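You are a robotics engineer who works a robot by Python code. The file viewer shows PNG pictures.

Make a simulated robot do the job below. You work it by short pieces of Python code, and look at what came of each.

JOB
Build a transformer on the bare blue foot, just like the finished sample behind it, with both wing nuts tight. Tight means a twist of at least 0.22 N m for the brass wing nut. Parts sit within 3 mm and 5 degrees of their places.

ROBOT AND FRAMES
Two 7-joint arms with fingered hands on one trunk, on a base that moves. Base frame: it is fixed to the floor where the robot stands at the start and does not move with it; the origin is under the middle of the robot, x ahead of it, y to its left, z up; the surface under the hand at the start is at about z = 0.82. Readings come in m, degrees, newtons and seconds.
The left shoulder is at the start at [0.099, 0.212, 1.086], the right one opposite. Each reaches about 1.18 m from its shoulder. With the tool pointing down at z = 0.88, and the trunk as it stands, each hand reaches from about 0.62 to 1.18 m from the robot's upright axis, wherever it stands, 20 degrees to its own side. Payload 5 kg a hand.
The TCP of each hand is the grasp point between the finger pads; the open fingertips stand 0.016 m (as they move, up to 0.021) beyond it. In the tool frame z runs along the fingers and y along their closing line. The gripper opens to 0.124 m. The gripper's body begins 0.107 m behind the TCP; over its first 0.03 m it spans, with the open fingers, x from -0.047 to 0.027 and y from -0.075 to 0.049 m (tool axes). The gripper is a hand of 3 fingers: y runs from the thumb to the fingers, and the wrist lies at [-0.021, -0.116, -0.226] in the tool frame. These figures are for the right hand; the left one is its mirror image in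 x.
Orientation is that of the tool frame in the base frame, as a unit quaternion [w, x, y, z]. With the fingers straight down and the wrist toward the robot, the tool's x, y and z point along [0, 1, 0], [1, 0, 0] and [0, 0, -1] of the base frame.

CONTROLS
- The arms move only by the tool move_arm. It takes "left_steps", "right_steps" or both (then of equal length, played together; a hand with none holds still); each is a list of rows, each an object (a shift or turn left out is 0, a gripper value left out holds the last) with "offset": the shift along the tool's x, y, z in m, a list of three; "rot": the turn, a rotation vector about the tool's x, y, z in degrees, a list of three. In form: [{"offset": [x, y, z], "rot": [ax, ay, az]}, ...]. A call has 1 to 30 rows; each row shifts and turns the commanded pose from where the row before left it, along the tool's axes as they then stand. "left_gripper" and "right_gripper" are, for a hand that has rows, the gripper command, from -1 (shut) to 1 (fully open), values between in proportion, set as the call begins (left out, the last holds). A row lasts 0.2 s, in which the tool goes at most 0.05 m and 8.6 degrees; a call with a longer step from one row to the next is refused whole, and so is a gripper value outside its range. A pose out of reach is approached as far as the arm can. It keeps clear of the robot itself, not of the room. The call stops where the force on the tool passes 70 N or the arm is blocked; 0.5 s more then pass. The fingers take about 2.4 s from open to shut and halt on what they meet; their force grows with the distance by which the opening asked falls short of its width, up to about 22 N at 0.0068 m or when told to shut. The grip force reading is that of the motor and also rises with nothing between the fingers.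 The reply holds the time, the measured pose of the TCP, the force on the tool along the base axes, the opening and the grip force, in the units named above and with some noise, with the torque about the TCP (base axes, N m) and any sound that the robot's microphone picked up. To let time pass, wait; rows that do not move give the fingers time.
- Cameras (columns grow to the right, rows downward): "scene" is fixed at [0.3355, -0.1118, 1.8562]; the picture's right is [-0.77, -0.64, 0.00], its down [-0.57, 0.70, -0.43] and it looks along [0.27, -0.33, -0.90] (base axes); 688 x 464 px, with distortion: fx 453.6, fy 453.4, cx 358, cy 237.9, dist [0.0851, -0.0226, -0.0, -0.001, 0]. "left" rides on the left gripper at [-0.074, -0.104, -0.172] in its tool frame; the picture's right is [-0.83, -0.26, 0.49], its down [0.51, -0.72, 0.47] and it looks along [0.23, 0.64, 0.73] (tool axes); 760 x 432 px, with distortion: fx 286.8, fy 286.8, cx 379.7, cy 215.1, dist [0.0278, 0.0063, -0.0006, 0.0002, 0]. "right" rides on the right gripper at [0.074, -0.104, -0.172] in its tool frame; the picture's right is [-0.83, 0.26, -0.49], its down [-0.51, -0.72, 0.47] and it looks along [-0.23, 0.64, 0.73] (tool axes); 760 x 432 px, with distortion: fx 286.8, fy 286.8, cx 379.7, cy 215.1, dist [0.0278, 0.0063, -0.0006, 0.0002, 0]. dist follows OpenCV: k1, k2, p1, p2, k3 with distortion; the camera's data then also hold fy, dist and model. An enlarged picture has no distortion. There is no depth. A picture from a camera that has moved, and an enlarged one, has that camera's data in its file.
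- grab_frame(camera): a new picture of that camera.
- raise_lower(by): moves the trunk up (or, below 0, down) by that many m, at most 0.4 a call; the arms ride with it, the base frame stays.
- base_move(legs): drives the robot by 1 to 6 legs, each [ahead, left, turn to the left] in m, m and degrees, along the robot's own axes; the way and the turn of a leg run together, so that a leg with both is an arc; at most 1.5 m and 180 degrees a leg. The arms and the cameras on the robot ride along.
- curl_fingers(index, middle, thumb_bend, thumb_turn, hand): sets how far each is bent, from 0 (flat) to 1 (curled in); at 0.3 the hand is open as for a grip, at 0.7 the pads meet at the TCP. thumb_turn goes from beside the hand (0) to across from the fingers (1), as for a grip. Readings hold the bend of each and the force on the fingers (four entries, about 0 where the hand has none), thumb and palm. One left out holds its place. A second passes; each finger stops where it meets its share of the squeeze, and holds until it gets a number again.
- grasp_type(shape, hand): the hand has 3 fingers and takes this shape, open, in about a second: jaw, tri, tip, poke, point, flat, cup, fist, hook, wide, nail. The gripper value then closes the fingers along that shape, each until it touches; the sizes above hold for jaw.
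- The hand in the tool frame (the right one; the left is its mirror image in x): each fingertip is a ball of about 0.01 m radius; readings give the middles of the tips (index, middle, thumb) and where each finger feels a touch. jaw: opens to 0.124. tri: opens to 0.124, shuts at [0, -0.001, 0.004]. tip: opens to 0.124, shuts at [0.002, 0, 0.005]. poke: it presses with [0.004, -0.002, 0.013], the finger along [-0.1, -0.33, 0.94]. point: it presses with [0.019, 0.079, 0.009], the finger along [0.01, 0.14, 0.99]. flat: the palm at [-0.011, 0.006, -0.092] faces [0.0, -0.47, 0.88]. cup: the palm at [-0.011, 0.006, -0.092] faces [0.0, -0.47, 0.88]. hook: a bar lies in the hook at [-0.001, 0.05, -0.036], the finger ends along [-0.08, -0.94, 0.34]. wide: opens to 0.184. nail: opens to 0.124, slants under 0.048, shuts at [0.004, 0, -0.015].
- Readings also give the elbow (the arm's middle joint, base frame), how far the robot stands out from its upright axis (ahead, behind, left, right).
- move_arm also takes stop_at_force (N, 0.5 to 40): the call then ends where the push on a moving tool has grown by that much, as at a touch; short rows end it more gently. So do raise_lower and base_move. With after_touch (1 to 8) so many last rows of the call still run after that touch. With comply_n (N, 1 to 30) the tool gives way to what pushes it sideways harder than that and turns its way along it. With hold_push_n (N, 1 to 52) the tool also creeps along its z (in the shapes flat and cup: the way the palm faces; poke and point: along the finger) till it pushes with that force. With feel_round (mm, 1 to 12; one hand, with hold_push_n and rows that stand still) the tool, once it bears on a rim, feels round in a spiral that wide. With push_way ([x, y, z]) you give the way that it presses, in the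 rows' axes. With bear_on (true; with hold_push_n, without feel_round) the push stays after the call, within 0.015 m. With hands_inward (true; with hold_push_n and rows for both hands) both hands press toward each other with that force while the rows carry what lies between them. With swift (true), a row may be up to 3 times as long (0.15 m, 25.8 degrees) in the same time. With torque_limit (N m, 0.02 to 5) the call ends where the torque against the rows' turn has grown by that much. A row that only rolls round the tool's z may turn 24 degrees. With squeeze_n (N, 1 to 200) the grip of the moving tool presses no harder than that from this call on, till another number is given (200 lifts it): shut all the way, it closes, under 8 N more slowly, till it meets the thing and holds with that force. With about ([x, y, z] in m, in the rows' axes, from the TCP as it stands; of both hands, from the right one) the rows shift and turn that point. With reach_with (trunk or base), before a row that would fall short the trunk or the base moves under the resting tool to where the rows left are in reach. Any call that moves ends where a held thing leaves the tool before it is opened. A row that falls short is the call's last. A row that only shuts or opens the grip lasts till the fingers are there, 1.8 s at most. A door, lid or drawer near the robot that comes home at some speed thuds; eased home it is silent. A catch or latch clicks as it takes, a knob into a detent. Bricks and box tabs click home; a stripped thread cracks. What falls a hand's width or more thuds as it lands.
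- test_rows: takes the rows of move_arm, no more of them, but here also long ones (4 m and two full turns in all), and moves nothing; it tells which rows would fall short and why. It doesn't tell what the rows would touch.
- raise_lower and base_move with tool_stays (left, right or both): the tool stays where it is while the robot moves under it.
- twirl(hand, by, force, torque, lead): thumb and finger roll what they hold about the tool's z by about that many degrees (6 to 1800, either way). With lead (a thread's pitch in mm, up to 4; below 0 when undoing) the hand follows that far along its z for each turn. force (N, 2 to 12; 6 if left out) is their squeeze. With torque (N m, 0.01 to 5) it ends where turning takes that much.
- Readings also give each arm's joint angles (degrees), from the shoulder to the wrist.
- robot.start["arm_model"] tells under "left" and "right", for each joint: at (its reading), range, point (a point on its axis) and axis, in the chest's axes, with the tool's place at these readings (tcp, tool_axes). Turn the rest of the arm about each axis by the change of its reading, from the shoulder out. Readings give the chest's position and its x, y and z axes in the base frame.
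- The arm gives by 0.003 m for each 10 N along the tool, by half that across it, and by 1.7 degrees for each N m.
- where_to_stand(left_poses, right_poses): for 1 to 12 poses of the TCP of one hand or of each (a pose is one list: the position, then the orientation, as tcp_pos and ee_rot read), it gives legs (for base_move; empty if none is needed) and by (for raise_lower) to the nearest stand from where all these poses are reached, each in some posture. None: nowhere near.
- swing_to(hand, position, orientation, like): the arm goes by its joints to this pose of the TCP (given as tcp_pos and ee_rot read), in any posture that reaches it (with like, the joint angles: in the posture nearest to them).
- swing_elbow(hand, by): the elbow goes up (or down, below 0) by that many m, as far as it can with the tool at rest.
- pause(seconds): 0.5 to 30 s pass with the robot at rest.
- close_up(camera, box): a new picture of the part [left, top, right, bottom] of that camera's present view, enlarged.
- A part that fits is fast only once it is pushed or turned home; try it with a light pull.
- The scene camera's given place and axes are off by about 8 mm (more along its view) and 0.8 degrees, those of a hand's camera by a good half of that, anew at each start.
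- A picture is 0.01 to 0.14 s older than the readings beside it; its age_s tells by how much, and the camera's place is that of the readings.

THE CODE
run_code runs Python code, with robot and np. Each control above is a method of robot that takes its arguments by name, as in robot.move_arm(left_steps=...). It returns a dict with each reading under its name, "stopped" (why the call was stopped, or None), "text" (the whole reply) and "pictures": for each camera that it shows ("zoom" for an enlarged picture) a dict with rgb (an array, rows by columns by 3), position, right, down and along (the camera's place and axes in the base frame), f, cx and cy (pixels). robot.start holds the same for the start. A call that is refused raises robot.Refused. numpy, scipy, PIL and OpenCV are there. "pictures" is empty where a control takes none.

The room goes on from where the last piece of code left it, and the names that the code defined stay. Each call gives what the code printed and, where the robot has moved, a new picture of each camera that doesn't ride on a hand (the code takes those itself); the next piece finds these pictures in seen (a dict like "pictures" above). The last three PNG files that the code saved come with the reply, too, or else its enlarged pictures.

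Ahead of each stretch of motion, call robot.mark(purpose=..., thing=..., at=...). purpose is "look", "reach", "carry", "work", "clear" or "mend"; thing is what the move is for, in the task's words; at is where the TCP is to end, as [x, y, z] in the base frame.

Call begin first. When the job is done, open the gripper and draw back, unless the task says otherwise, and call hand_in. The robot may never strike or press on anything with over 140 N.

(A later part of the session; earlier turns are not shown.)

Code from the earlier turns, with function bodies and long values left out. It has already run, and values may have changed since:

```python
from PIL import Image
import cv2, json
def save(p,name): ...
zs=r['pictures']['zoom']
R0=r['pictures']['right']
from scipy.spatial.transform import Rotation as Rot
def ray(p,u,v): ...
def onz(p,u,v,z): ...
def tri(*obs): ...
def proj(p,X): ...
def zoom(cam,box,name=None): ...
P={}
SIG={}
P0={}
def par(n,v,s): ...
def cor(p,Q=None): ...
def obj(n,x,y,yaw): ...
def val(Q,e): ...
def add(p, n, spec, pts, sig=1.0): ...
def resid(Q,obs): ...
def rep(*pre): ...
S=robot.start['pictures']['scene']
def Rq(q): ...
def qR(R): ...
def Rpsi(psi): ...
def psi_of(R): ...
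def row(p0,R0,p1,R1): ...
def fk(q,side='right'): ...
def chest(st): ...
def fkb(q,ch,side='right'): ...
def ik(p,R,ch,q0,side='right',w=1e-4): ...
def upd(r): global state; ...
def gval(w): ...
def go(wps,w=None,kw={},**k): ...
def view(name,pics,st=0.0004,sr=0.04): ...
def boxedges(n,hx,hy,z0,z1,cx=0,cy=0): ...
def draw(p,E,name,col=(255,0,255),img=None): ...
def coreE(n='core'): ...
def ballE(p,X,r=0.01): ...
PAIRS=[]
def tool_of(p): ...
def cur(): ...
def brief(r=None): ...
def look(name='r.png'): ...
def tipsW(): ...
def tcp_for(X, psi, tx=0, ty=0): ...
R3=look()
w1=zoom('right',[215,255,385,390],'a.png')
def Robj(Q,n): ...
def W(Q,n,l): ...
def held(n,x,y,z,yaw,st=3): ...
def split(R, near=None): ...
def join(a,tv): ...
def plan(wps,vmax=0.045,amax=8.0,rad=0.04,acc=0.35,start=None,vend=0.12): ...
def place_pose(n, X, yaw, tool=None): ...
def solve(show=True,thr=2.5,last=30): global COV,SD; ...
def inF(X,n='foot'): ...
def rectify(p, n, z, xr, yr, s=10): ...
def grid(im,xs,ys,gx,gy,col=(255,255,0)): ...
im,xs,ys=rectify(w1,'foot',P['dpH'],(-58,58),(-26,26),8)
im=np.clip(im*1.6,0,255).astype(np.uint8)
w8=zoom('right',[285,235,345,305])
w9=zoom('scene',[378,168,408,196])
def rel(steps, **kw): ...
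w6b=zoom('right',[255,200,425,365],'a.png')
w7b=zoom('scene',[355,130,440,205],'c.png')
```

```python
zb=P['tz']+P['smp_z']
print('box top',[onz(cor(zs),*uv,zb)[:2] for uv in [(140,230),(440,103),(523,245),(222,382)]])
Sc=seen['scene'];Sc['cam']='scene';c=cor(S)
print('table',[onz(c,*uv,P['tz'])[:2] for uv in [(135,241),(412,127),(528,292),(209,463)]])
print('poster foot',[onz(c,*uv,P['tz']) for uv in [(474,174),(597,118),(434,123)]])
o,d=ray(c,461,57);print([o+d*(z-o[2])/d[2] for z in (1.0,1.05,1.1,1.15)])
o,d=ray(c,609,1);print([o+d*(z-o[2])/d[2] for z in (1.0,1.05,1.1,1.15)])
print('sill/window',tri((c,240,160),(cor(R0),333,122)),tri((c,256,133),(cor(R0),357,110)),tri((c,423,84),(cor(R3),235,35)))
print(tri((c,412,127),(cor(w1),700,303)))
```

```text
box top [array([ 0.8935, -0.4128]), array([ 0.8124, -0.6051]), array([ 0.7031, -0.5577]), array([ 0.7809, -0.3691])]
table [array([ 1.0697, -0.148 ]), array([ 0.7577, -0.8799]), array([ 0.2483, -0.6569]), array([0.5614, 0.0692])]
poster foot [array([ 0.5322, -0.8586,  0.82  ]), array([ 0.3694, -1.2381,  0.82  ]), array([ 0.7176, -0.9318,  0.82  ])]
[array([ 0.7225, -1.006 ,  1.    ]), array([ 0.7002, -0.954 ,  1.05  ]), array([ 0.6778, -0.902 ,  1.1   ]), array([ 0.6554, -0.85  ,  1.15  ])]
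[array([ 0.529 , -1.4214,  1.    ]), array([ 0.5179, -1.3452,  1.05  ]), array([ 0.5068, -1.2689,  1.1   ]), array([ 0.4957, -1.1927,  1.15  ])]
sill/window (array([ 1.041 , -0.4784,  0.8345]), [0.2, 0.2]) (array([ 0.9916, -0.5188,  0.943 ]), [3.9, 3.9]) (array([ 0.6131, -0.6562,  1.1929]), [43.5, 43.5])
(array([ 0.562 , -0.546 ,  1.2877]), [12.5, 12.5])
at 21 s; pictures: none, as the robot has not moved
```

```python
def boxdist(X,c,yaw,h):
    a=np.radians(yaw);R=np.array([[np.cos(a),-np.sin(a),0],[np.sin(a),np.cos(a),0],[0,0,1]])
    d=np.abs((X-np.array(c))@R)-np.array(h);return np.linalg.norm(np.maximum(d,0),axis=1)+np.minimum(d.max(1),0)
def handpts(w):
    S_=[];o=w/2+0.01
    for x in (0.009,-0.016):
        for t in np.linspace(0,1,6): S_.append((x,o+(max(o+0.015,0.055)-o)*min(1,t*1.6),0.005-0.075*t,0.012))
    for t in np.linspace(0,1,6): S_.append((0,-o-(max(o+0.01,0.045)-o)*min(1,t*1.6),0.003-0.075*t,0.012+0.01*t))
    for y in (-0.05,-0.01,0.025): S_.append((-0.008,y,-0.12,0.04))
    S_+=[(0.074,-0.104,-0.172,0.03),(-0.021,-0.116,-0.226,0.06),(-0.015,-0.07,-0.17,0.05)]
    return np.array(S_)
pa,pb,pc_=np.array([0.532,-0.859,0.82]),np.array([0.688,-0.925,1.078]),np.array([0.369,-1.238,0.82])
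PP=np.array([pa+(pb-pa)*s+(pc_-pa)*t for s in np.linspace(0,1,27) for t in np.linspace(0,0.5,21)])
def clear(p,R,w):
    H=handpts(w);X=p+R.apply(H[:,:3]);r=H[:,3]
    return dict(box=(boxdist(X,(0.7975,-0.486,0.85),67.4,(0.103,0.06,0.031))-r).min(),smp=(boxdist(X,(0.8035,-0.486,0.94),79.3,(0.082,0.036,0.056))-r).min(),
       wall=(0.07-((X[:,:2]-[0.758,-0.88])@[0.92,-0.392])-r).min(),poster=(np.linalg.norm(X[:,None]-PP[None],axis=2).min(1)-r).min())
def check(rows,w,start=None):
    p,R=cur() if start is None else start;m={}
    for q in rows:
        p=p+R.apply(q.get('offset',[0,0,0]));R=R*Rot.from_rotvec(np.radians(q.get('rot',[0,0,0])))
        for k,v in clear(p,R,w).items(): m[k]=min(m.get(k,9),round(float(v),3))
    return m
psiY=np.degrees(P['yel_a']);gY=tcp_for([P['yel_x'],P['yel_y'],P['tz']+0.02],psiY,-0.0035);print(gY,psiY,clear(gY,Rpsi(psiY),0.08))
p0,R0_=cur()
wps=[(p0+[0,0,0.09],-8),((0.62,-0.52,0.99),15),(gY+[-0.012,0.005,0.11],psiY),(gY+[0,0,0.05],psiY)]
rows=plan(wps,rad=0.05);print(len(rows),check(rows,0.085))
robot.mark(purpose='clear',thing='grey core',at=list(p0+[0,0,0.09]))
r=upd(robot.move_arm(right_steps=[{}],right_gripper=gval(0.05)));brief(r)
robot.mark(purpose='reach',thing='yellow coil',at=list(gY))
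r=go(wps,w=0.082,rad=0.05)
R4=look()
u1=zoom('scene',[362,135,440,205],'c.png')
```

```text
[ 0.7298 -0.3629  0.84  ] 37.827113200084305 {'box': np.float64(0.011118644458040134), 'smp': np.float64(0.013369415144191765), 'wall': np.float64(0.23952789036534697), 'poster': np.float64(0.3978159354611639)}
15 {'box': 0.013, 'smp': 0.015, 'wall': 0.119, 'poster': 0.149}
t 23.4 stop None p [ 0.6856 -0.7219  0.8812] (read [ 0.6863 -0.722   0.8822] ) psi -8.03 z [ 0.0024 -0.0822 -0.9966] 
  F [-0.5, -0.1, -0.4] M [0.01, 0.02, -0.01] w 0.0494 gf 0.0 ff [0.1, 0.0, 0.0, 0.1, 0.1, 0.0] tips [[0.0076, 0.0343, 0.0045], [-0.0158, 0.0339, 0.0052], [-0.0012, -0.0358, 0.0021]]
   | right_mean force: [0.16, -0.29, -1.18]
   | right joints allow a turn about the tool's z of: [110.0, -120.0]
15 rows
t 26.7 stop None p [ 0.7289 -0.3631  0.8888] (read [ 0.7309 -0.3631  0.8893] ) psi 37.75 z [-0.0029  0.0024 -1.    ] 
  F [0.4, 0.9, 0.3] M [0.01, 0.0, 0.01] w 0.0784 gf 0.0 ff [0.0, 0.1, 0.0, 0.0, 0.1, 0.0] tips [[0.0089, 0.0512, 0.0049], [-0.0158, 0.0506, 0.0053], [0.0006, -0.05, 0.0028]]
   | right joints allow a turn about the tool's z of: [260.0, -160.0]
at 27 s; pictures: scene, r.png, c.png
```

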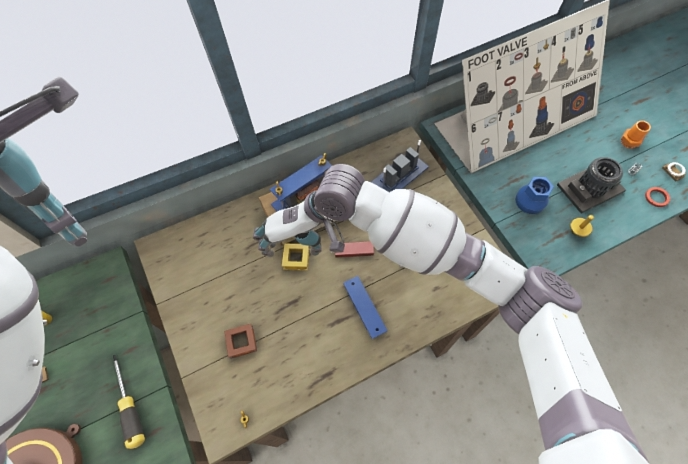

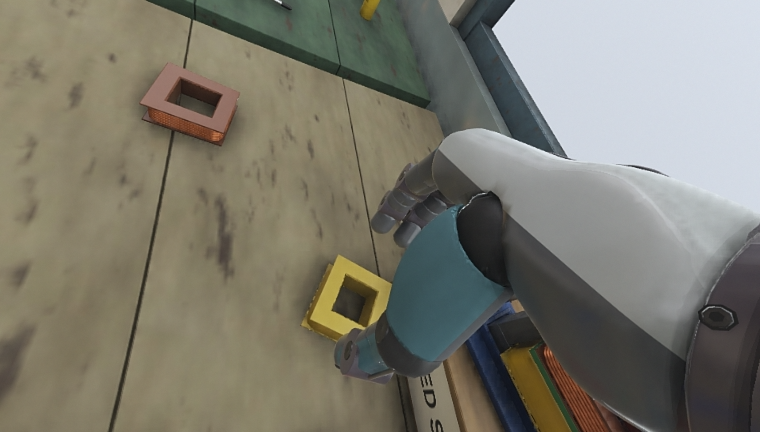

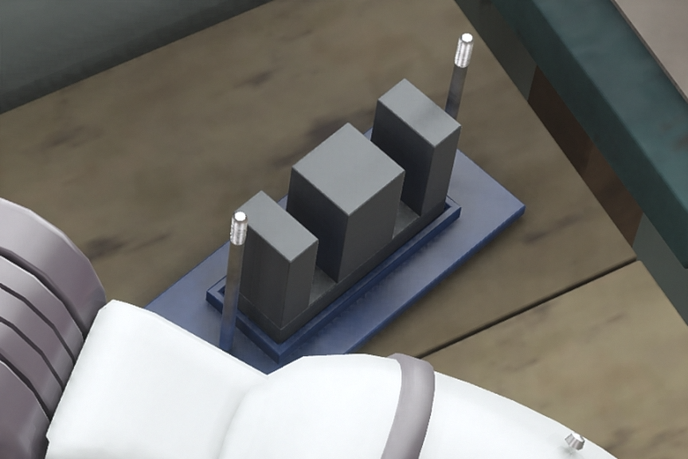

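```python
u2=zoom('right',[285,245,412,350],'a.png')
u3=zoom('right',[125,55,255,155],'b.png')
u4=zoom('scene',[262,228,332,278],'c.png')
```

```text
at 27 s; pictures: a.png, b.png, c.png
```

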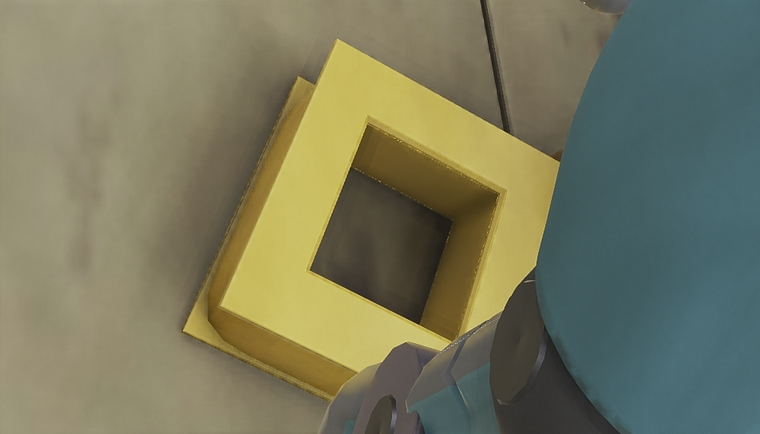

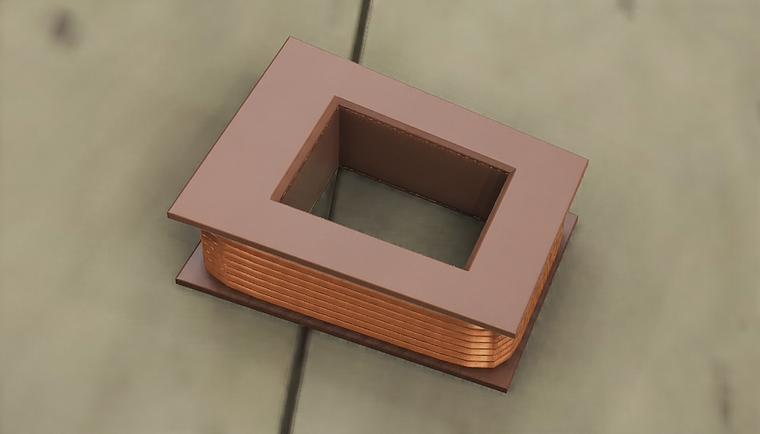

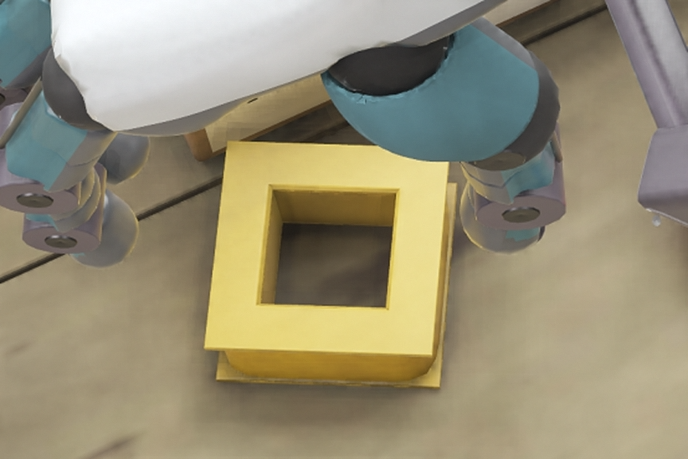

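```python
view('v7',[u2,u3,R4],0.001,0.06)
add(u2,'yel',('dyX','dyY','dyH'),[(337,38),(220,304)])
add(u2,'yel',('dyX','dyY','dfl'),[(299,76),(182,330)])
add(u2,'yel',('dyhX','dyhY','dyH'),[(367,116),(507,190),(307,270)])
add(u3,'brn',('dbrX','dbrY','dbrH'),[(290,36),(589,159),(516,333),(167,213)])
add(u3,'brn',('dbrX','dbrY','dfl'),[(175,280),(507,389),(578,215)])
add(u3,'brn',('dbrhX','dbrhY','dbrH'),[(334,95),(516,168),(469,271),(270,199)])
add(u4,'yel',('dyX','dyY','dyH'),[(228,141),(204,347),(432,354)])
add(u4,'yel',('dyhX','dyhY','dyH'),[(269,184),(400,189),(389,309),(257,304)])
add(u4,'yel',('dyX','dyY','dfl'),[(216,378),(440,385),(456,183)])
obj('cs',P['foot_x'],P['foot_y'],82.5);P['cs_z']=P0['cs_z']=P['dfT'];SIG['cs_z']=0.001
add(u1,'cs',('dcL','dcD','dcH'),[(291,262),(405,78),(461,125)])
add(u1,'cs',('dcO','dcD','dcH'),[(262,190),(319,239),(377,100),(434,147)])
add(u1,'cs',('dcC','dcD','dcH'),[(291,167),(348,123),(405,171),(349,214)])
solve(last=40);rep('scene','right','v7','tz','yel','cs','foot','dy','dbr')
print(inF(W(P,'cs',(0,0,0))))
draw(u4,sum([ballE(u4,x) for x in tipsW()],[]),'a.png');print(np.mean(PAIRS,0))
```

```text
rms 0.7536644163848983 last 0.5972881279215474
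scene_t0=-1.0(1.7) scene_r0=0.36(0.07) scene_t1=-6.4(2.0) scene_r1=0.51(0.07) scene_t2=0.9(2.5) scene_r2=-0.22(0.09)
right_t0=4.8(1.8) right_r0=0.41(0.08) right_t1=-0.6(1.8) right_r1=0.46(0.07) right_t2=2.1(2.1) right_r2=-0.27(0.08)
v7_t0=0.4(0.9) v7_r0=0.03(0.05) v7_t1=0.4(0.9) v7_r1=0.01(0.06) v7_t2=1.1(0.5) v7_r2=0.01(0.04)
tz=820.0(2.9)
yel_x=733.4(1.4) yel_y=-368.4(1.4) yel_a=37.76(0.13)
cs_x=686.0(1.5) cs_y=-726.6(1.7) cs_a=82.52(0.23) cs_z=6.6(1.0)
foot_x=685.8(1.5) foot_y=-726.0(1.5) foot_a=82.54(0.11)
dyX=29.9(0.1) dyY=30.0(0.1) dyH=23.8(0.4) dyhX=17.4(0.1) dyhY=17.4(0.1)
dbrX=30.0(0.1) dbrY=29.9(0.1) dbrH=18.9(0.3) dbrhX=17.6(0.1) dbrhY=17.6(0.1)
[-0.5923 -0.271   6.5917]
[-0.0001  0.0012 -0.0002  0.0412  0.0935  0.0607]
at 27 s; pictures: a.png
```

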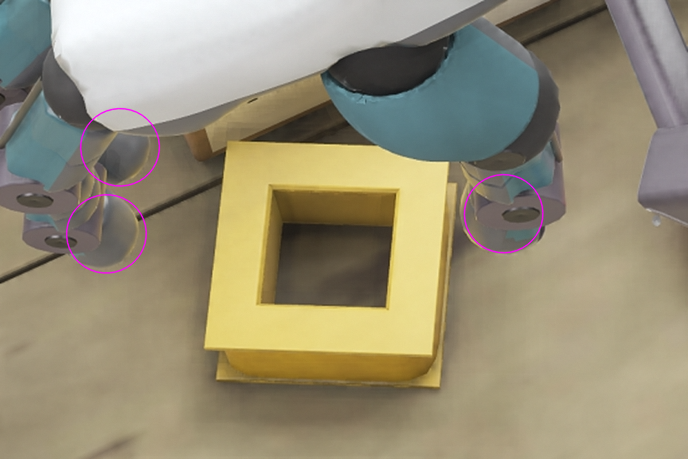

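```python
TM=np.array([0.0741,-0.1052,-0.1718]);PAIRS.clear()
psiY=np.degrees(P['yel_a']);gY=tcp_for([P['yel_x'],P['yel_y'],P['tz']+0.0205],psiY,-0.003);print(gY,psiY,clear(gY,Rpsi(psiY),0.078))
robot.mark(purpose='reach',thing='yellow coil',at=list(gY))
r=go([(gY+[0,0,0.025],psiY),(gY,psiY)],w=0.076,vmax=0.02,rad=0.01)
u5=zoom('right',[275,205,420,335],'a.png');draw(u5,boxedges('yel',P['dyX'],P['dyY'],0,P['dyH'])+sum([ballE(u5,x) for x in tipsW()],[]),'a.png');
```

```text
[ 0.7315 -0.366   0.8405] 37.76025614929951 {'box': np.float64(0.00722618008155294), 'smp': np.float64(0.009738882159316738), 'wall': np.float64(0.2366443291844292), 'poster': np.float64(0.39506457649811966)}
5 rows
t 28.2 stop None p [ 0.732  -0.3663  0.8417] (read [ 0.7318 -0.3672  0.8413] ) psi 37.79 z [ 0.0059 -0.0041 -1.    ] 
  F [-0.2, -0.3, 0.0] M [-0.05, 0.01, -0.06] w 0.0746 gf 0.1 ff [0.0, 0.0, 0.0, 0.0, 0.0, 0.1] tips [[0.0081, 0.0479, 0.0045], [-0.0141, 0.0482, 0.0054], [0.0002, -0.0499, 0.0034]]
   | right joints allow a turn about the tool's z of: [250.0, -160.0]
at 28 s; pictures: scene, a.png
```

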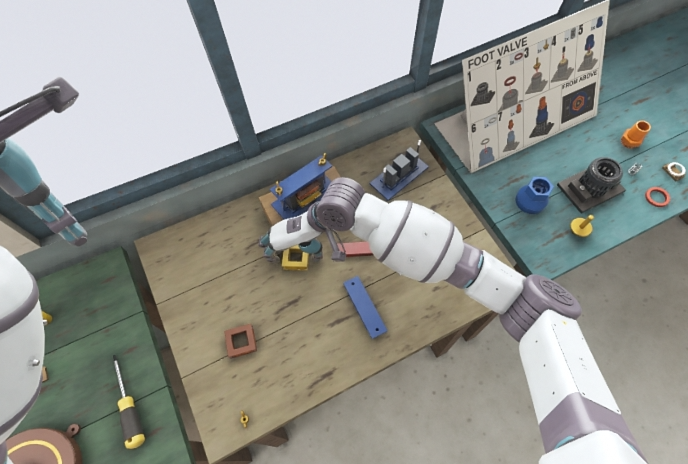

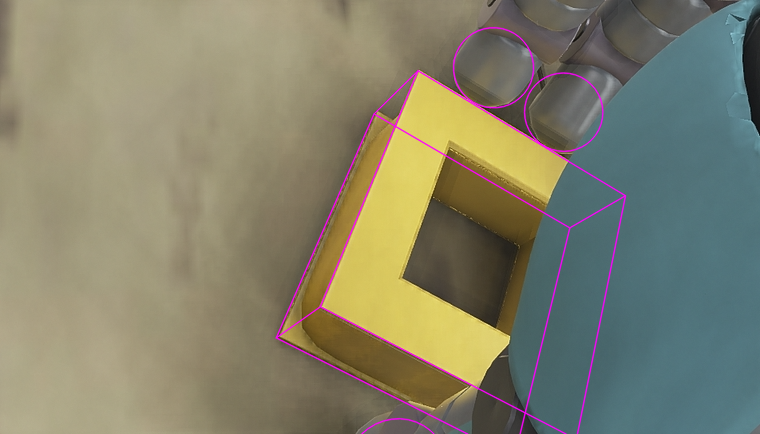

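```python
r=upd(robot.move_arm(right_steps=[{}],right_gripper=-1,squeeze_n=15));brief(r)
u6=zoom('right',[275,205,420,335]);draw(u6,boxedges('yel',P['dyX'],P['dyY'],0,P['dyH'])+sum([ballE(u6,x) for x in tipsW()],[]),'a.png');
```

```text
t 29.5 stop None p [ 0.7319 -0.3664  0.8418] (read [ 0.7316 -0.3673  0.8414] ) psi 37.80 z [ 0.0062 -0.0044 -1.    ] 
  F [-0.9, -0.8, 0.6] M [0.03, -0.02, 0.01] w 0.0557 gf 15.3 ff [5.3, 2.0, 0.0, 0.0, 8.0, 0.0] tips [[0.0083, 0.037, 0.0058], [-0.0155, 0.0381, 0.0049], [0.0002, -0.0397, 0.004]]
   | right_mean force: [-0.06, 0.41, 0.13]
   | right_touch: [[0.0071, 0.0301, 0.0046], [-0.0159, 0.0297, 0.005], [0.0, -0.0299, 0.0043]]
   | right joints allow a turn about the tool's z of: [250.0, -160.0]
at 29 s; pictures: scene, a.png
```

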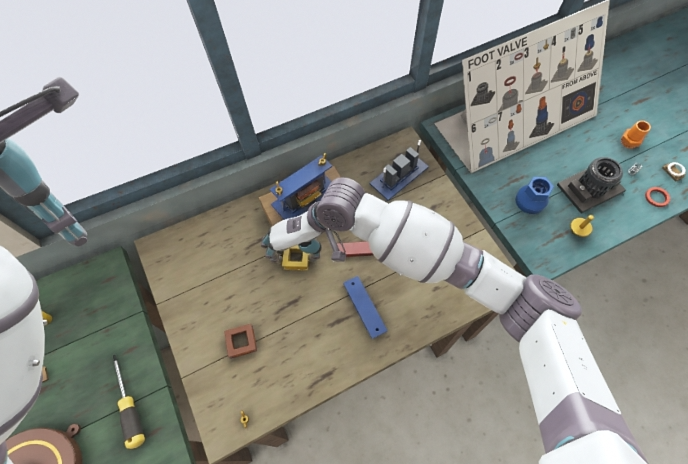

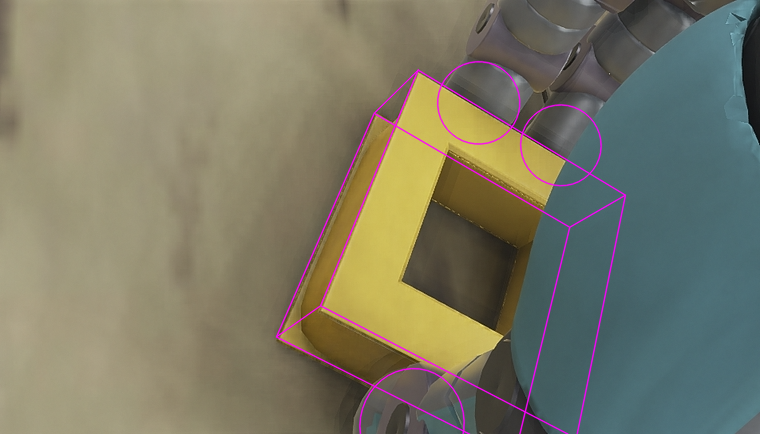

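```python
def carry_goal(n,target,zbot,turn):
    # goal of the tool for a part gripped where the fit says it lies; turn = planned change of yaw (deg)
    dy=P[target+'_a']-P[n+'_a'];dy+=np.pi/2*round((np.radians(turn)-dy)/(np.pi/2))
    return place_pose(n,(P[target+'_x'],P[target+'_y'],zbot),P[n+'_a']+dy)
ctop=P['tz']+P['dfT']+P['dcH']
p0,R0_=cur()
pt,Rt=carry_goal('yel','cs',ctop+0.009,-45);print(pt,split(Rt))
wps=[(p0+[-0.012,0.002,0.075],37.8),((0.635,-0.50,0.975),15),(pt+[-0.008,0.01,0.055],Rt),(pt,Rt)]
print(check(plan(wps,rad=0.04),0.06))
robot.mark(purpose='carry',thing='yellow coil',at=list(pt-[0,0,0.056]))
r=go(wps,rad=0.04,vmax=0.04,acc=0.3)
u7=zoom('right',[265,195,425,345],'a.png')
u8=zoom('scene',[358,130,443,205],'c.png')
```

```text
[ 0.6864 -0.7242  0.9209] (np.float64(-7.444363566389587), array([-0.4283, -0.0717]))
{'box': 0.005, 'smp': 0.012, 'wall': 0.128, 'poster': 0.143}
16 rows
t 33.2 stop None p [ 0.6864 -0.7245  0.9192] (read [ 0.6863 -0.7244  0.9187] ) psi -7.16 z [-0.0052 -0.0023 -1.    ] 
  F [-0.4, -0.3, -1.4] M [0.06, 0.04, 0.01] w 0.0543 gf 15.0 ff [9.0, 5.3, 0.0, 0.1, 14.2, 0.0] tips [[0.0093, 0.0359, 0.0046], [-0.0161, 0.0365, 0.0053], [-0.0009, -0.0389, 0.0033]]
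   | right_touch: [[0.0096, 0.029, 0.0049], [-0.016, 0.0289, 0.005], [-0.0005, -0.0307, 0.0023]]
   | right joints allow a turn about the tool's z of: [100.0, -100.0]
at 33 s; pictures: scene, a.png, c.png
```

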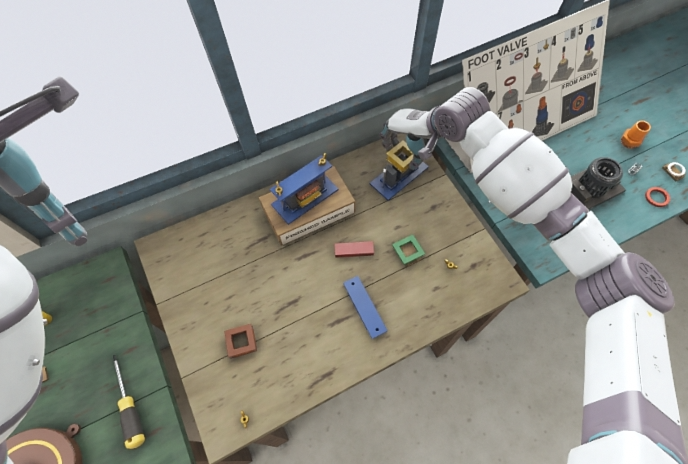

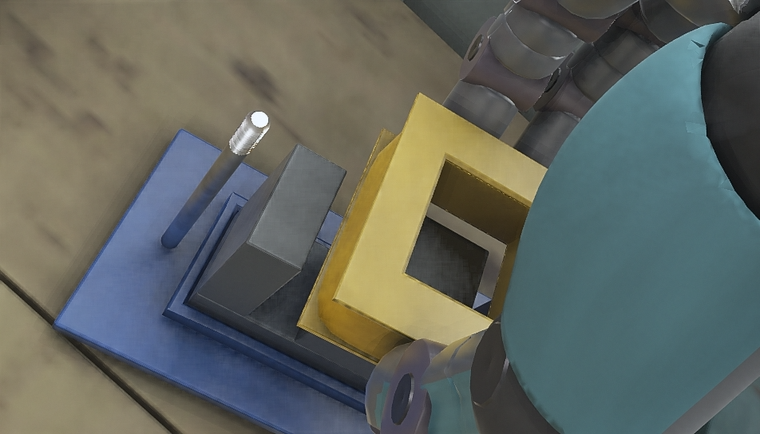

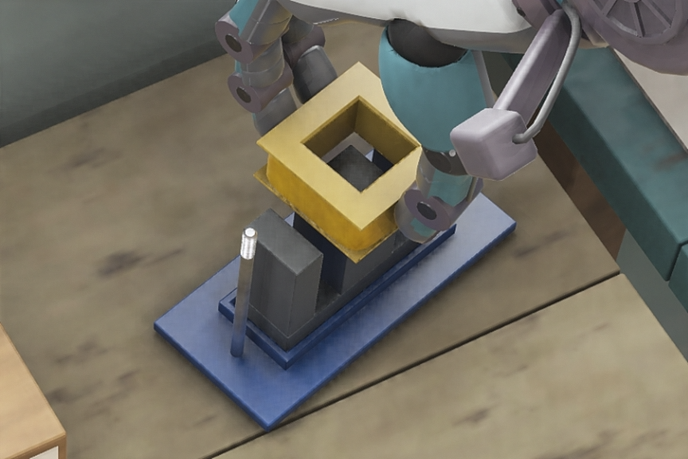

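```python
view('v8',[u7],0.001,0.06)
add(u7,'foot',('dfL','dfW','dfT'),[(180,128),(53,323)])
add(u7,'foot',('dpL','dpW','dpH'),[(233,192),(167,310)])
add(u7,'foot',('dsX',0,'dsH'),[(260,119)])
add(u7,'cs',('dcL','dcD','dcH'),[(298,143),(246,242)])
add(u7,'cs',('dcO','dcD','dcH'),[(346,172),(301,270)])
add(u8,'foot',('dfL','dfW','dfT'),[(153,324),(517,224),(268,427)])
add(u8,'foot',('dsX',0,'dsH'),[(250,232)])
add(u8,'cs',('dcL','dcD','dcH'),[(296,273)])
add(u8,'cs',('dcO','dcD','dcH'),[(270,207),(323,254)])
held('hy',0.686,-0.7266,0.8975,-7.5)
add(u7,'hy',('dyX','dyY','dyH'),[(419,92),(333,298)])
add(u7,'hy',('dyX','dyY','dfl'),[(384,129),(298,323)])
add(u7,'hy',('dyhX','dyhY','dyH'),[(445,153),(403,273)])
add(u8,'hy',('dyX','dyY','dyH'),[(257,141),(359,61),(361,229)])
add(u8,'hy',('dyhX','dyhY','dyH'),[(300,142),(359,94),(420,146),(361,193)])
add(u8,'hy',('dyX','dyY','dfl'),[(254,175),(355,262)])
solve(last=35);rep('v8','tz','hy','cs')
def relto(n,t,z=0):
    d=inF(W(P,n,(0,0,z)),t);R=Rot.from_matrix(Robj(P,t).T@Robj(P,n));zz=R.apply([0,0,1])
    print(n,'in',t,d,'yaw',(np.degrees(P[n+'_a']-P[t+'_a'])+45)%90-45,'lean',np.degrees(zz[:2]))
relto('hy','cs')
pt,Rt=carry_goal('hy','cs',ctop,0);print(pt,split(Rt),cur()[0],split(cur()[1]))
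```

```text
rms 0.7521361714288707 last 0.6896115398150781
v8_t0=-0.1(0.5) v8_r0=0.00(0.06) v8_t1=0.6(0.5) v8_r1=0.01(0.05) v8_t2=-0.1(0.6) v8_r2=0.02(0.06)
tz=819.9(2.8)
hy_x=684.9(1.5) hy_y=-726.6(1.5) hy_a=-7.31(0.22) hy_z=77.4(0.8) hy_r0=-0.40(0.41) hy_r1=0.41(0.39)
cs_x=685.6(1.5) cs_y=-725.8(1.5) cs_a=82.40(0.18) cs_z=7.7(0.6)
hy in cs [-0.851   0.5529 69.6691] yaw 0.29364214919802123 lean [ 0.4545 -0.3533]
[ 0.687  -0.7239  0.9121] (np.float64(-7.4508128992823925), array([ 0.2686, -0.1123])) [ 0.6864 -0.7245  0.9192] (np.float64(-7.157743906107311), array([-0.1346,  0.2994]))
at 33 s; pictures: none, as the robot has not moved
```

```python
Rt=join(-7.45,[0.1,0.1])
robot.mark(purpose='carry',thing='yellow coil',at=[pt[0],pt[1],0.8654])
r=go([(pt+[0,0,0.004],Rt),(pt+[0,0,-0.0495],Rt)],vmax=0.005,rad=0.001,amax=2,acc=0.6,vend=0.5,kw=dict(stop_at_force=6))
u9=zoom('right',[255,185,425,345],'a.png')
u10=zoom('scene',[358,130,443,205],'c.png')
```

```text
13 rows
t 36.1 stop None p [ 0.6869 -0.7239  0.8643] (read [ 0.6874 -0.722   0.8652] ) psi -7.76 z [-0.0014 -0.002  -1.    ] 
  F [0.5, -1.1, 0.7] M [-0.03, -0.09, 0.03] w 0.0543 gf 14.5 ff [10.0, 5.1, 0.1, 0.0, 14.4, 0.1] tips [[0.0079, 0.0357, 0.005], [-0.0146, 0.0368, 0.0049], [-0.0009, -0.0389, 0.0033]]
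   | right_touch: [[0.0071, 0.0287, 0.0048], [-0.0152, 0.0286, 0.0052], [-0.0002, -0.0315, 0.0025]]
   | right joints allow a turn about the tool's z of: [180.0, -90.0]
at 36 s; pictures: scene, a.png, c.png
```

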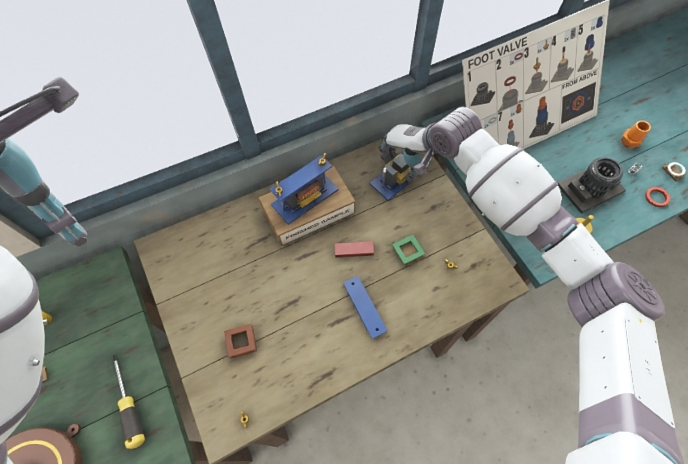

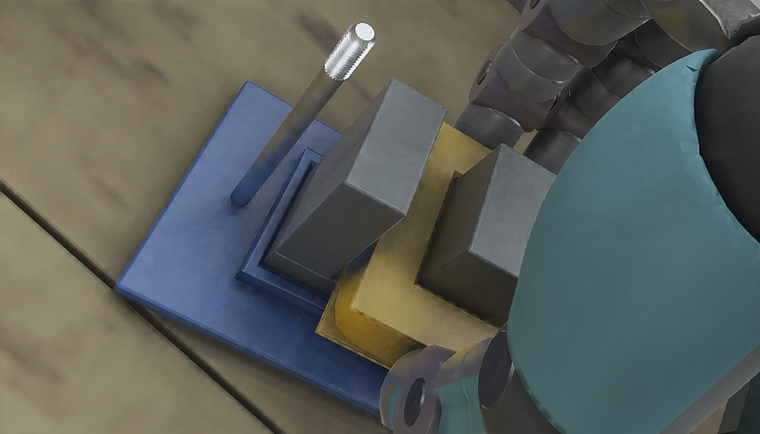

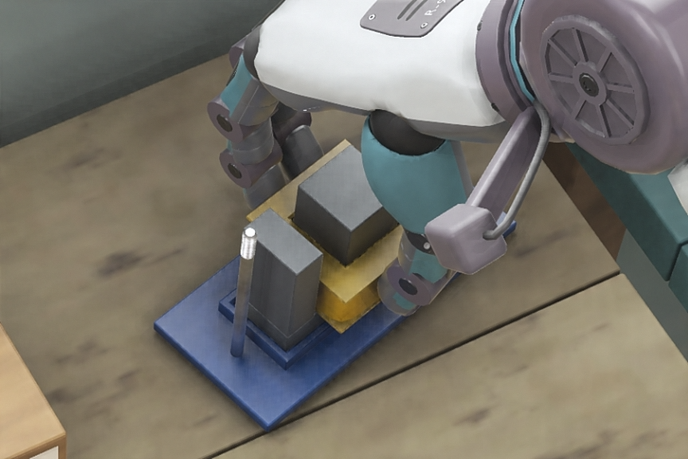

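```python
psiG=np.degrees(P['grn_a']);gG=tcp_for([P['grn_x'],P['grn_y'],P['tz']+P['dgH']-P['dgT']/2+0.0042],psiG,-0.003);print(gG,psiG);rep('grn','dg')
p0,R0_=cur()
wps=[(p0+[0,0,0.10],-7),(gG+[0.02,-0.02,0.115],psiG-12),(gG+[0,0,0.04],psiG)]
rows=plan(wps,rad=0.045);print(len(rows),check(rows,0.085),robot.test_rows(right_steps=rows)['text'][:100])
robot.mark(purpose='clear',thing='yellow coil',at=list(p0+[0,0,0.09]))
r=upd(robot.move_arm(right_steps=[{}],right_gripper=gval(0.078)));brief(r)
robot.mark(purpose='reach',thing='green spacer',at=list(gG))
r=go(wps,rad=0.045)
R5=look()
s1=zoom('scene',[362,135,440,205],'c.png')
```

```text
[ 0.5293 -0.5591  0.8395] 67.1446863729398
grn_x=532.1(1.3) grn_y=-560.3(1.4) grn_a=67.14(0.17)
dgX=29.9(0.1) dgY=29.9(0.1) dgH=17.4(0.5) dghX=17.2(0.1) dghY=17.3(0.1) dgT=3.9(0.3)
14 {'box': 0.091, 'smp': 0.085, 'wall': 0.115, 'poster': 0.134} every row is in reach
right fingertips at the last pose, as now bent (base frame): [[0.536, -0.523, 
t 37.5 stop None p [ 0.6872 -0.7232  0.8628] (read [ 0.6866 -0.7234  0.8633] ) psi -7.70 z [-0.0015 -0.001  -1.    ] 
  F [-0.8, -0.2, 0.8] M [-0.03, -0.02, -0.01] w 0.0768 gf 0.0 ff [0.0, 0.0, 0.1, 0.1, 0.1, 0.0] tips [[0.0072, 0.0481, 0.0046], [-0.0153, 0.0484, 0.0043], [0.0005, -0.0494, 0.0034]]
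   | right_mean force: [-0.13, -0.21, 1.39]
   | right joints allow a turn about the tool's z of: [180.0, -90.0]
14 rows
t 40.6 stop None p [ 0.5294 -0.5576  0.8785] (read [ 0.5291 -0.5592  0.8795] ) psi 67.32 z [ 0.0042  0.0006 -1.    ] 
  F [1.1, -0.3, -0.3] M [0.01, 0.03, 0.04] w 0.0771 gf 0.0 ff [0.0, 0.0, 0.0, 0.1, 0.0, 0.1] tips [[0.0072, 0.0481, 0.0046], [-0.0153, 0.0484, 0.0043], [0.0005, -0.0494, 0.0034]]
   | right joints allow a turn about the tool's z of: [150.0, -130.0]
at 41 s; pictures: scene, r.png, c.png
```

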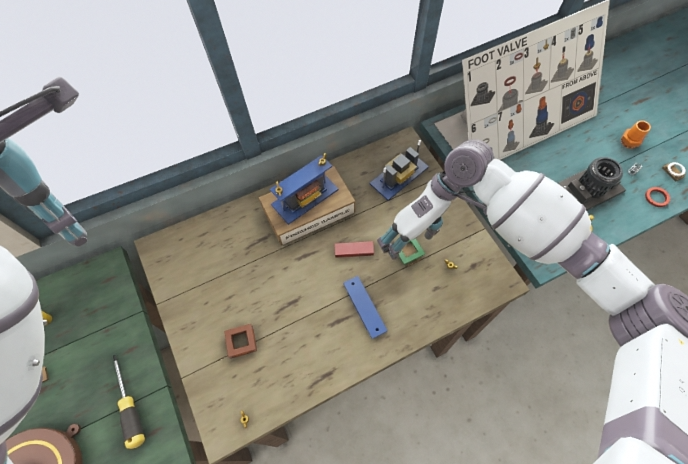

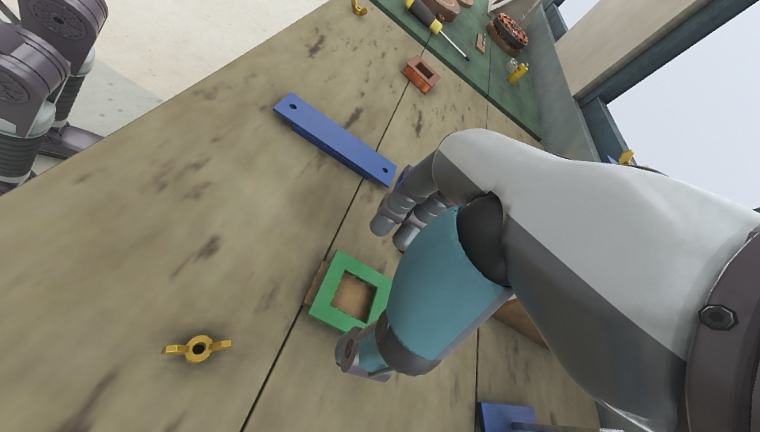

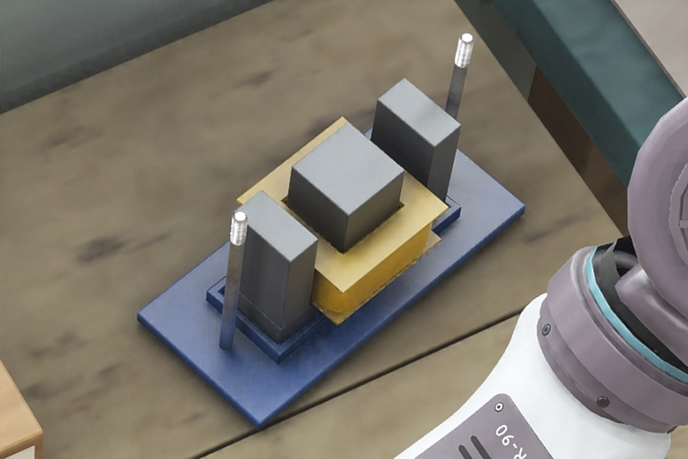

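```python
s2=zoom('right',[290,240,412,345],'a.png')
s3=zoom('right',[150,320,245,378],'b.png')
s4=zoom('right',[260,85,410,195],'c.png')
```

```text
at 41 s; pictures: a.png, b.png, c.png
```

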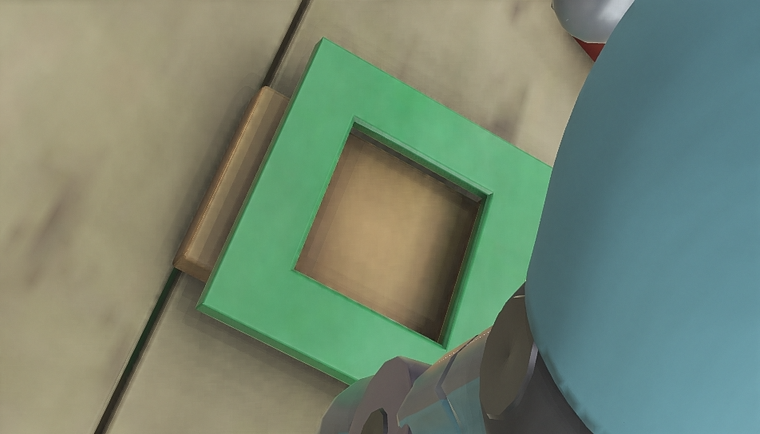

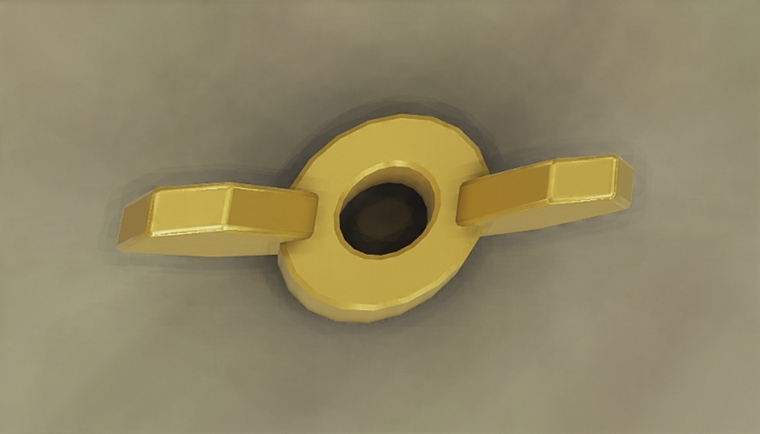

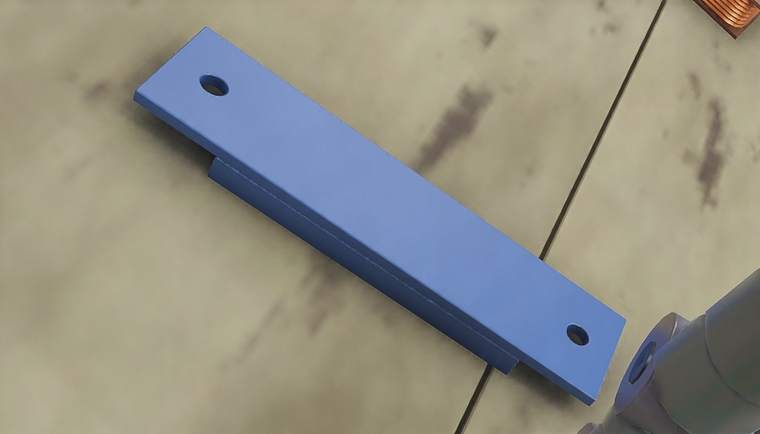

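```python
view('v9',[s2,s3,s4,R5],0.0008,0.06)
add(s2,'grn',('dgX','dgY','dgH'),[(324,37),(201,303)])
add(s2,'grn',('dgX','dgY','dgH-dgT'),[(196,309)])
add(s2,'grn',('dghX','dghY','dgH'),[(355,116),(493,194),(446,349),(293,269)])
add(s3,'nutA',(0,0,'dnH'),[(387,210)],2)
add(s4,'bar',('dbL','dbW','dbH'),[(206,26),(136,91),(627,321),(596,400)])
add(s4,'bar',('dbL','dbW','dbH-dbT'),[(133,99),(590,406)])
add(s4,'bar',('dsX',0,'dbH'),[(214,85),(577,335)])
par('dlL',0.048,0.005)
add(s4,'bar',('dlL','dbW',0),[(208,174),(506,374)],1.5)
solve(last=18);rep('right','v9','tz','grn','bar','nut','dg','db','dl','dn')
psiG=np.degrees(P['grn_a']);gG=tcp_for([P['grn_x'],P['grn_y'],P['tz']+P['dgH']-P['dgT']/2+0.004],psiG,-0.003);print(gG,psiG)
robot.mark(purpose='reach',thing='green spacer',at=list(gG))
r=go([(gG+[0,0,0.02],psiG),(gG,psiG)],vmax=0.016,rad=0.01,w=0.072)
s5=zoom('right',[275,205,420,335]);draw(s5,boxedges('grn',P['dgX'],P['dgY'],P['dgH']-P['dgT'],P['dgH'])+sum([ballE(s5,x) for x in tipsW()],[]),'a.png');
s6=zoom('scene',[372,222,442,275]);draw(s6,boxedges('grn',P['dgX'],P['dgY'],P['dgH']-P['dgT'],P['dgH'])+sum([ballE(s6,x) for x in tipsW()],[]),'b.png');
```

```text
rms 0.7512459939992528 last 0.5466302397811673
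right_t0=4.3(1.5) right_r0=0.44(0.07) right_t1=-0.5(1.4) right_r1=0.50(0.06) right_t2=2.0(1.9) right_r2=-0.27(0.07)
v9_t0=-0.0(0.7) v9_r0=0.03(0.06) v9_t1=-0.1(0.7) v9_r1=-0.01(0.05) v9_t2=0.2(0.5) v9_r2=-0.01(0.04)
tz=819.9(2.8)
grn_x=531.9(0.7) grn_y=-559.8(0.7) grn_a=67.01(0.13)
bar_x=524.5(0.8) bar_y=-379.2(0.8) bar_a=-23.62(0.12)
nutA_x=429.1(0.7) nutA_y=-595.6(0.7) nutA_a=0.00(57.30) nutB_x=564.7(1.1) nutB_y=-33.0(1.1) nutB_a=-30.00(57.30)
dgX=29.9(0.1) dgY=29.9(0.1) dgH=18.3(0.3) dghX=17.1(0.1) dghY=17.2(0.1) dgT=3.9(0.3)
dbL=74.7(0.1) dbW=19.8(0.1) dbH=10.9(0.3) dbrX=30.0(0.1) dbrY=29.9(0.1) dbrH=18.9(0.3) dbrhX=17.6(0.1) dbrhY=17.6(0.1) dbT=3.2(0.3)
dlL=49.7(0.3)
dnH=10.0(0.4)
[ 0.5291 -0.5586  0.8403] 67.01361731164032
5 rows
t 41.9 stop None p [ 0.5286 -0.5592  0.841 ] (read [ 0.53   -0.5592  0.8402] ) psi 66.86 z [-0.0023 -0.0005 -1.    ] 
  F [0.8, -0.6, 0.4] M [0.01, -0.02, 0.01] w 0.072 gf 0.1 ff [0.0, 0.0, 0.1, 0.1, 0.1, 0.0] tips [[0.0082, 0.0458, 0.005], [-0.0157, 0.046, 0.0052], [-0.0003, -0.0469, 0.0028]]
   | right joints allow a turn about the tool's z of: [320.0, -130.0]
at 42 s; pictures: scene, a.png, b.png
```

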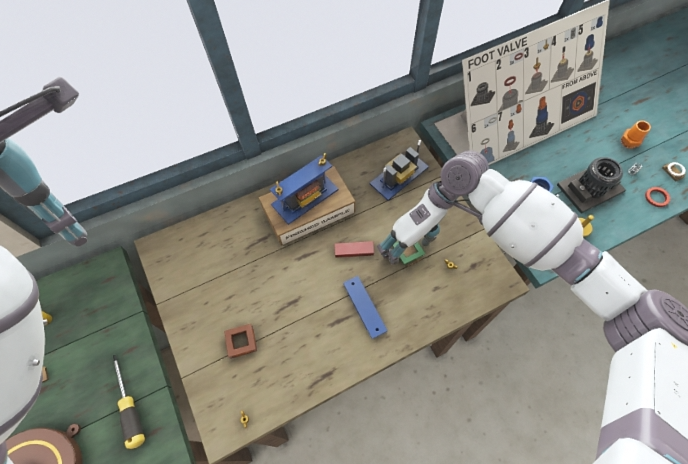

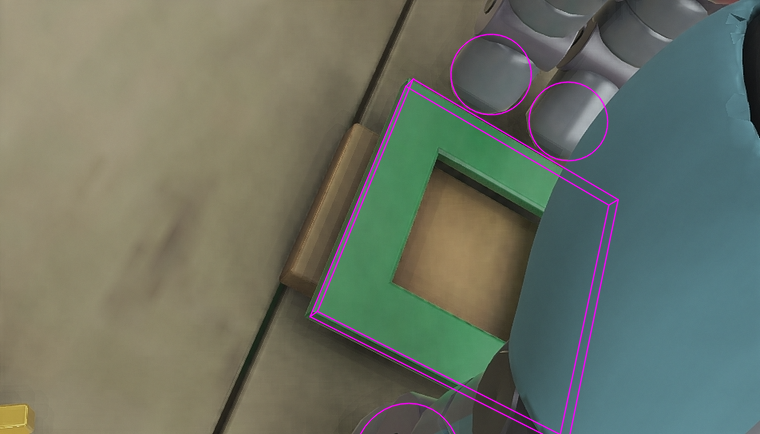

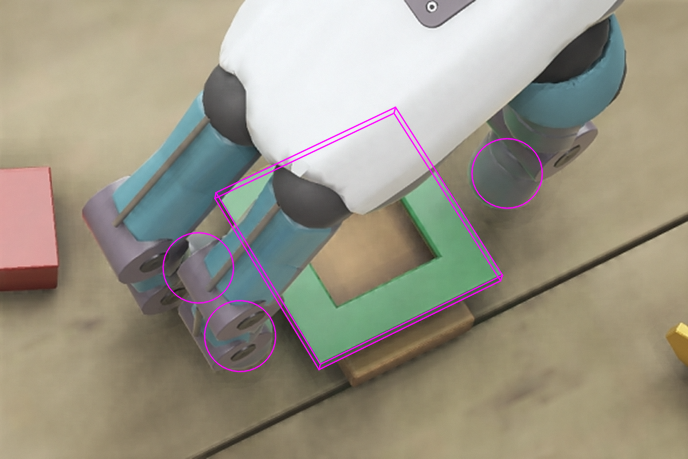

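```python
r=upd(robot.move_arm(right_steps=[{}],right_gripper=-1,squeeze_n=9));brief(r)
s7=zoom('right',[275,205,420,335]);draw(s7,boxedges('grn',P['dgX'],P['dgY'],P['dgH']-P['dgT'],P['dgH'])+sum([ballE(s7,x) for x in tipsW()],[]),'a.png');
```

```text
t 43.3 stop None p [ 0.5286 -0.5592  0.8411] (read [ 0.53   -0.5592  0.8403] ) psi 66.87 z [-0.0019 -0.0012 -1.    ] 
  F [-1.0, 0.4, 0.0] M [0.02, -0.01, 0.0] w 0.056 gf 8.9 ff [4.7, 2.5, 0.1, 0.1, 7.2, 0.0] tips [[0.0077, 0.0376, 0.0047], [-0.0153, 0.0368, 0.0051], [0.0, -0.0389, 0.0028]]
   | right_mean force: [-0.06, -0.12, 0.41]
   | right_touch: [[0.008, 0.0293, 0.0053], [-0.0153, 0.0291, 0.0046], [-0.0001, -0.0304, 0.0031]]
   | right joints allow a turn about the tool's z of: [320.0, -130.0]
at 43 s; pictures: scene, a.png
```

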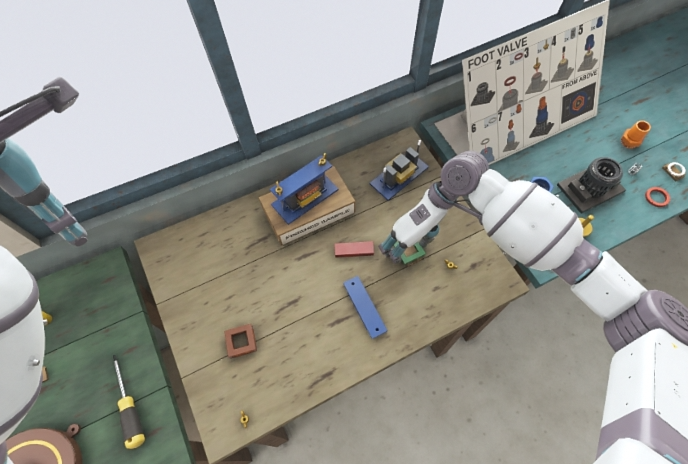

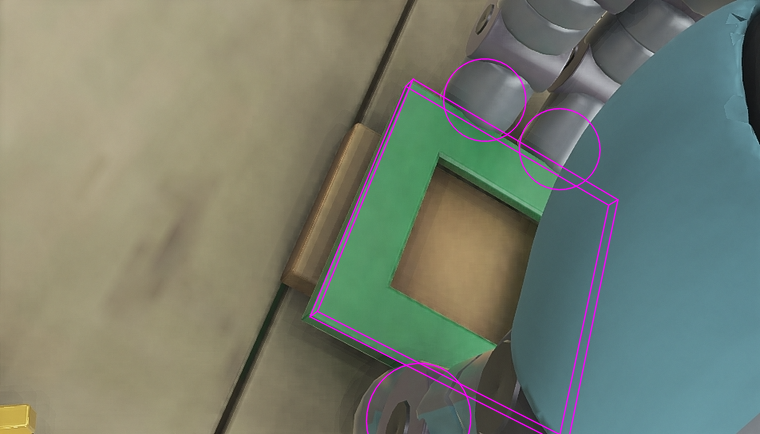

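```python
ctop=P['tz']+P['cs_z']+P['dcH'];psiF=np.degrees(P['cs_a'])-90
p0,R0_=cur()
pt=tcp_for([P['cs_x'],P['cs_y'],ctop+0.0062+0.009],psiF,-0.003,-0.0006);print(pt,psiF)
wps=[(p0+[0,0,0.075],60),(pt+[-0.02,0.02,0.06],psiF+4),(pt+[0,0,0.03],psiF),(pt,psiF)]
print(check(plan(wps,rad=0.04),0.06))
robot.mark(purpose='carry',thing='green spacer',at=list(pt-[0,0,0.032]))
r=go(wps,rad=0.04,vmax=0.04,acc=0.3)
s8=zoom('right',[265,195,425,345],'a.png')
s9=zoom('scene',[358,130,443,205],'c.png')
```

```text
[ 0.6865 -0.7227  0.9062] -7.598087594903433
{'box': 0.091, 'smp': 0.096, 'wall': 0.128, 'poster': 0.141}
14 rows
t 46.6 stop None p [ 0.6861 -0.7234  0.9073] (read [ 0.687  -0.7239  0.9065] ) psi -7.53 z [ 0.0021 -0.0005 -1.    ] 
  F [-0.7, -0.8, 0.1] M [0.04, 0.03, 0.03] w 0.0553 gf 9.4 ff [5.0, 3.2, 0.1, 0.0, 8.2, 0.1] tips [[0.008, 0.0362, 0.0039], [-0.0153, 0.0368, 0.0051], [0.0, -0.0389, 0.0028]]
   | right_touch: [[0.0079, 0.0284, 0.0046], [-0.0155, 0.0291, 0.0056], [0.0006, -0.0312, 0.0025]]
   | right joints allow a turn about the tool's z of: [190.0, -100.0]
at 47 s; pictures: scene, a.png, c.png
```

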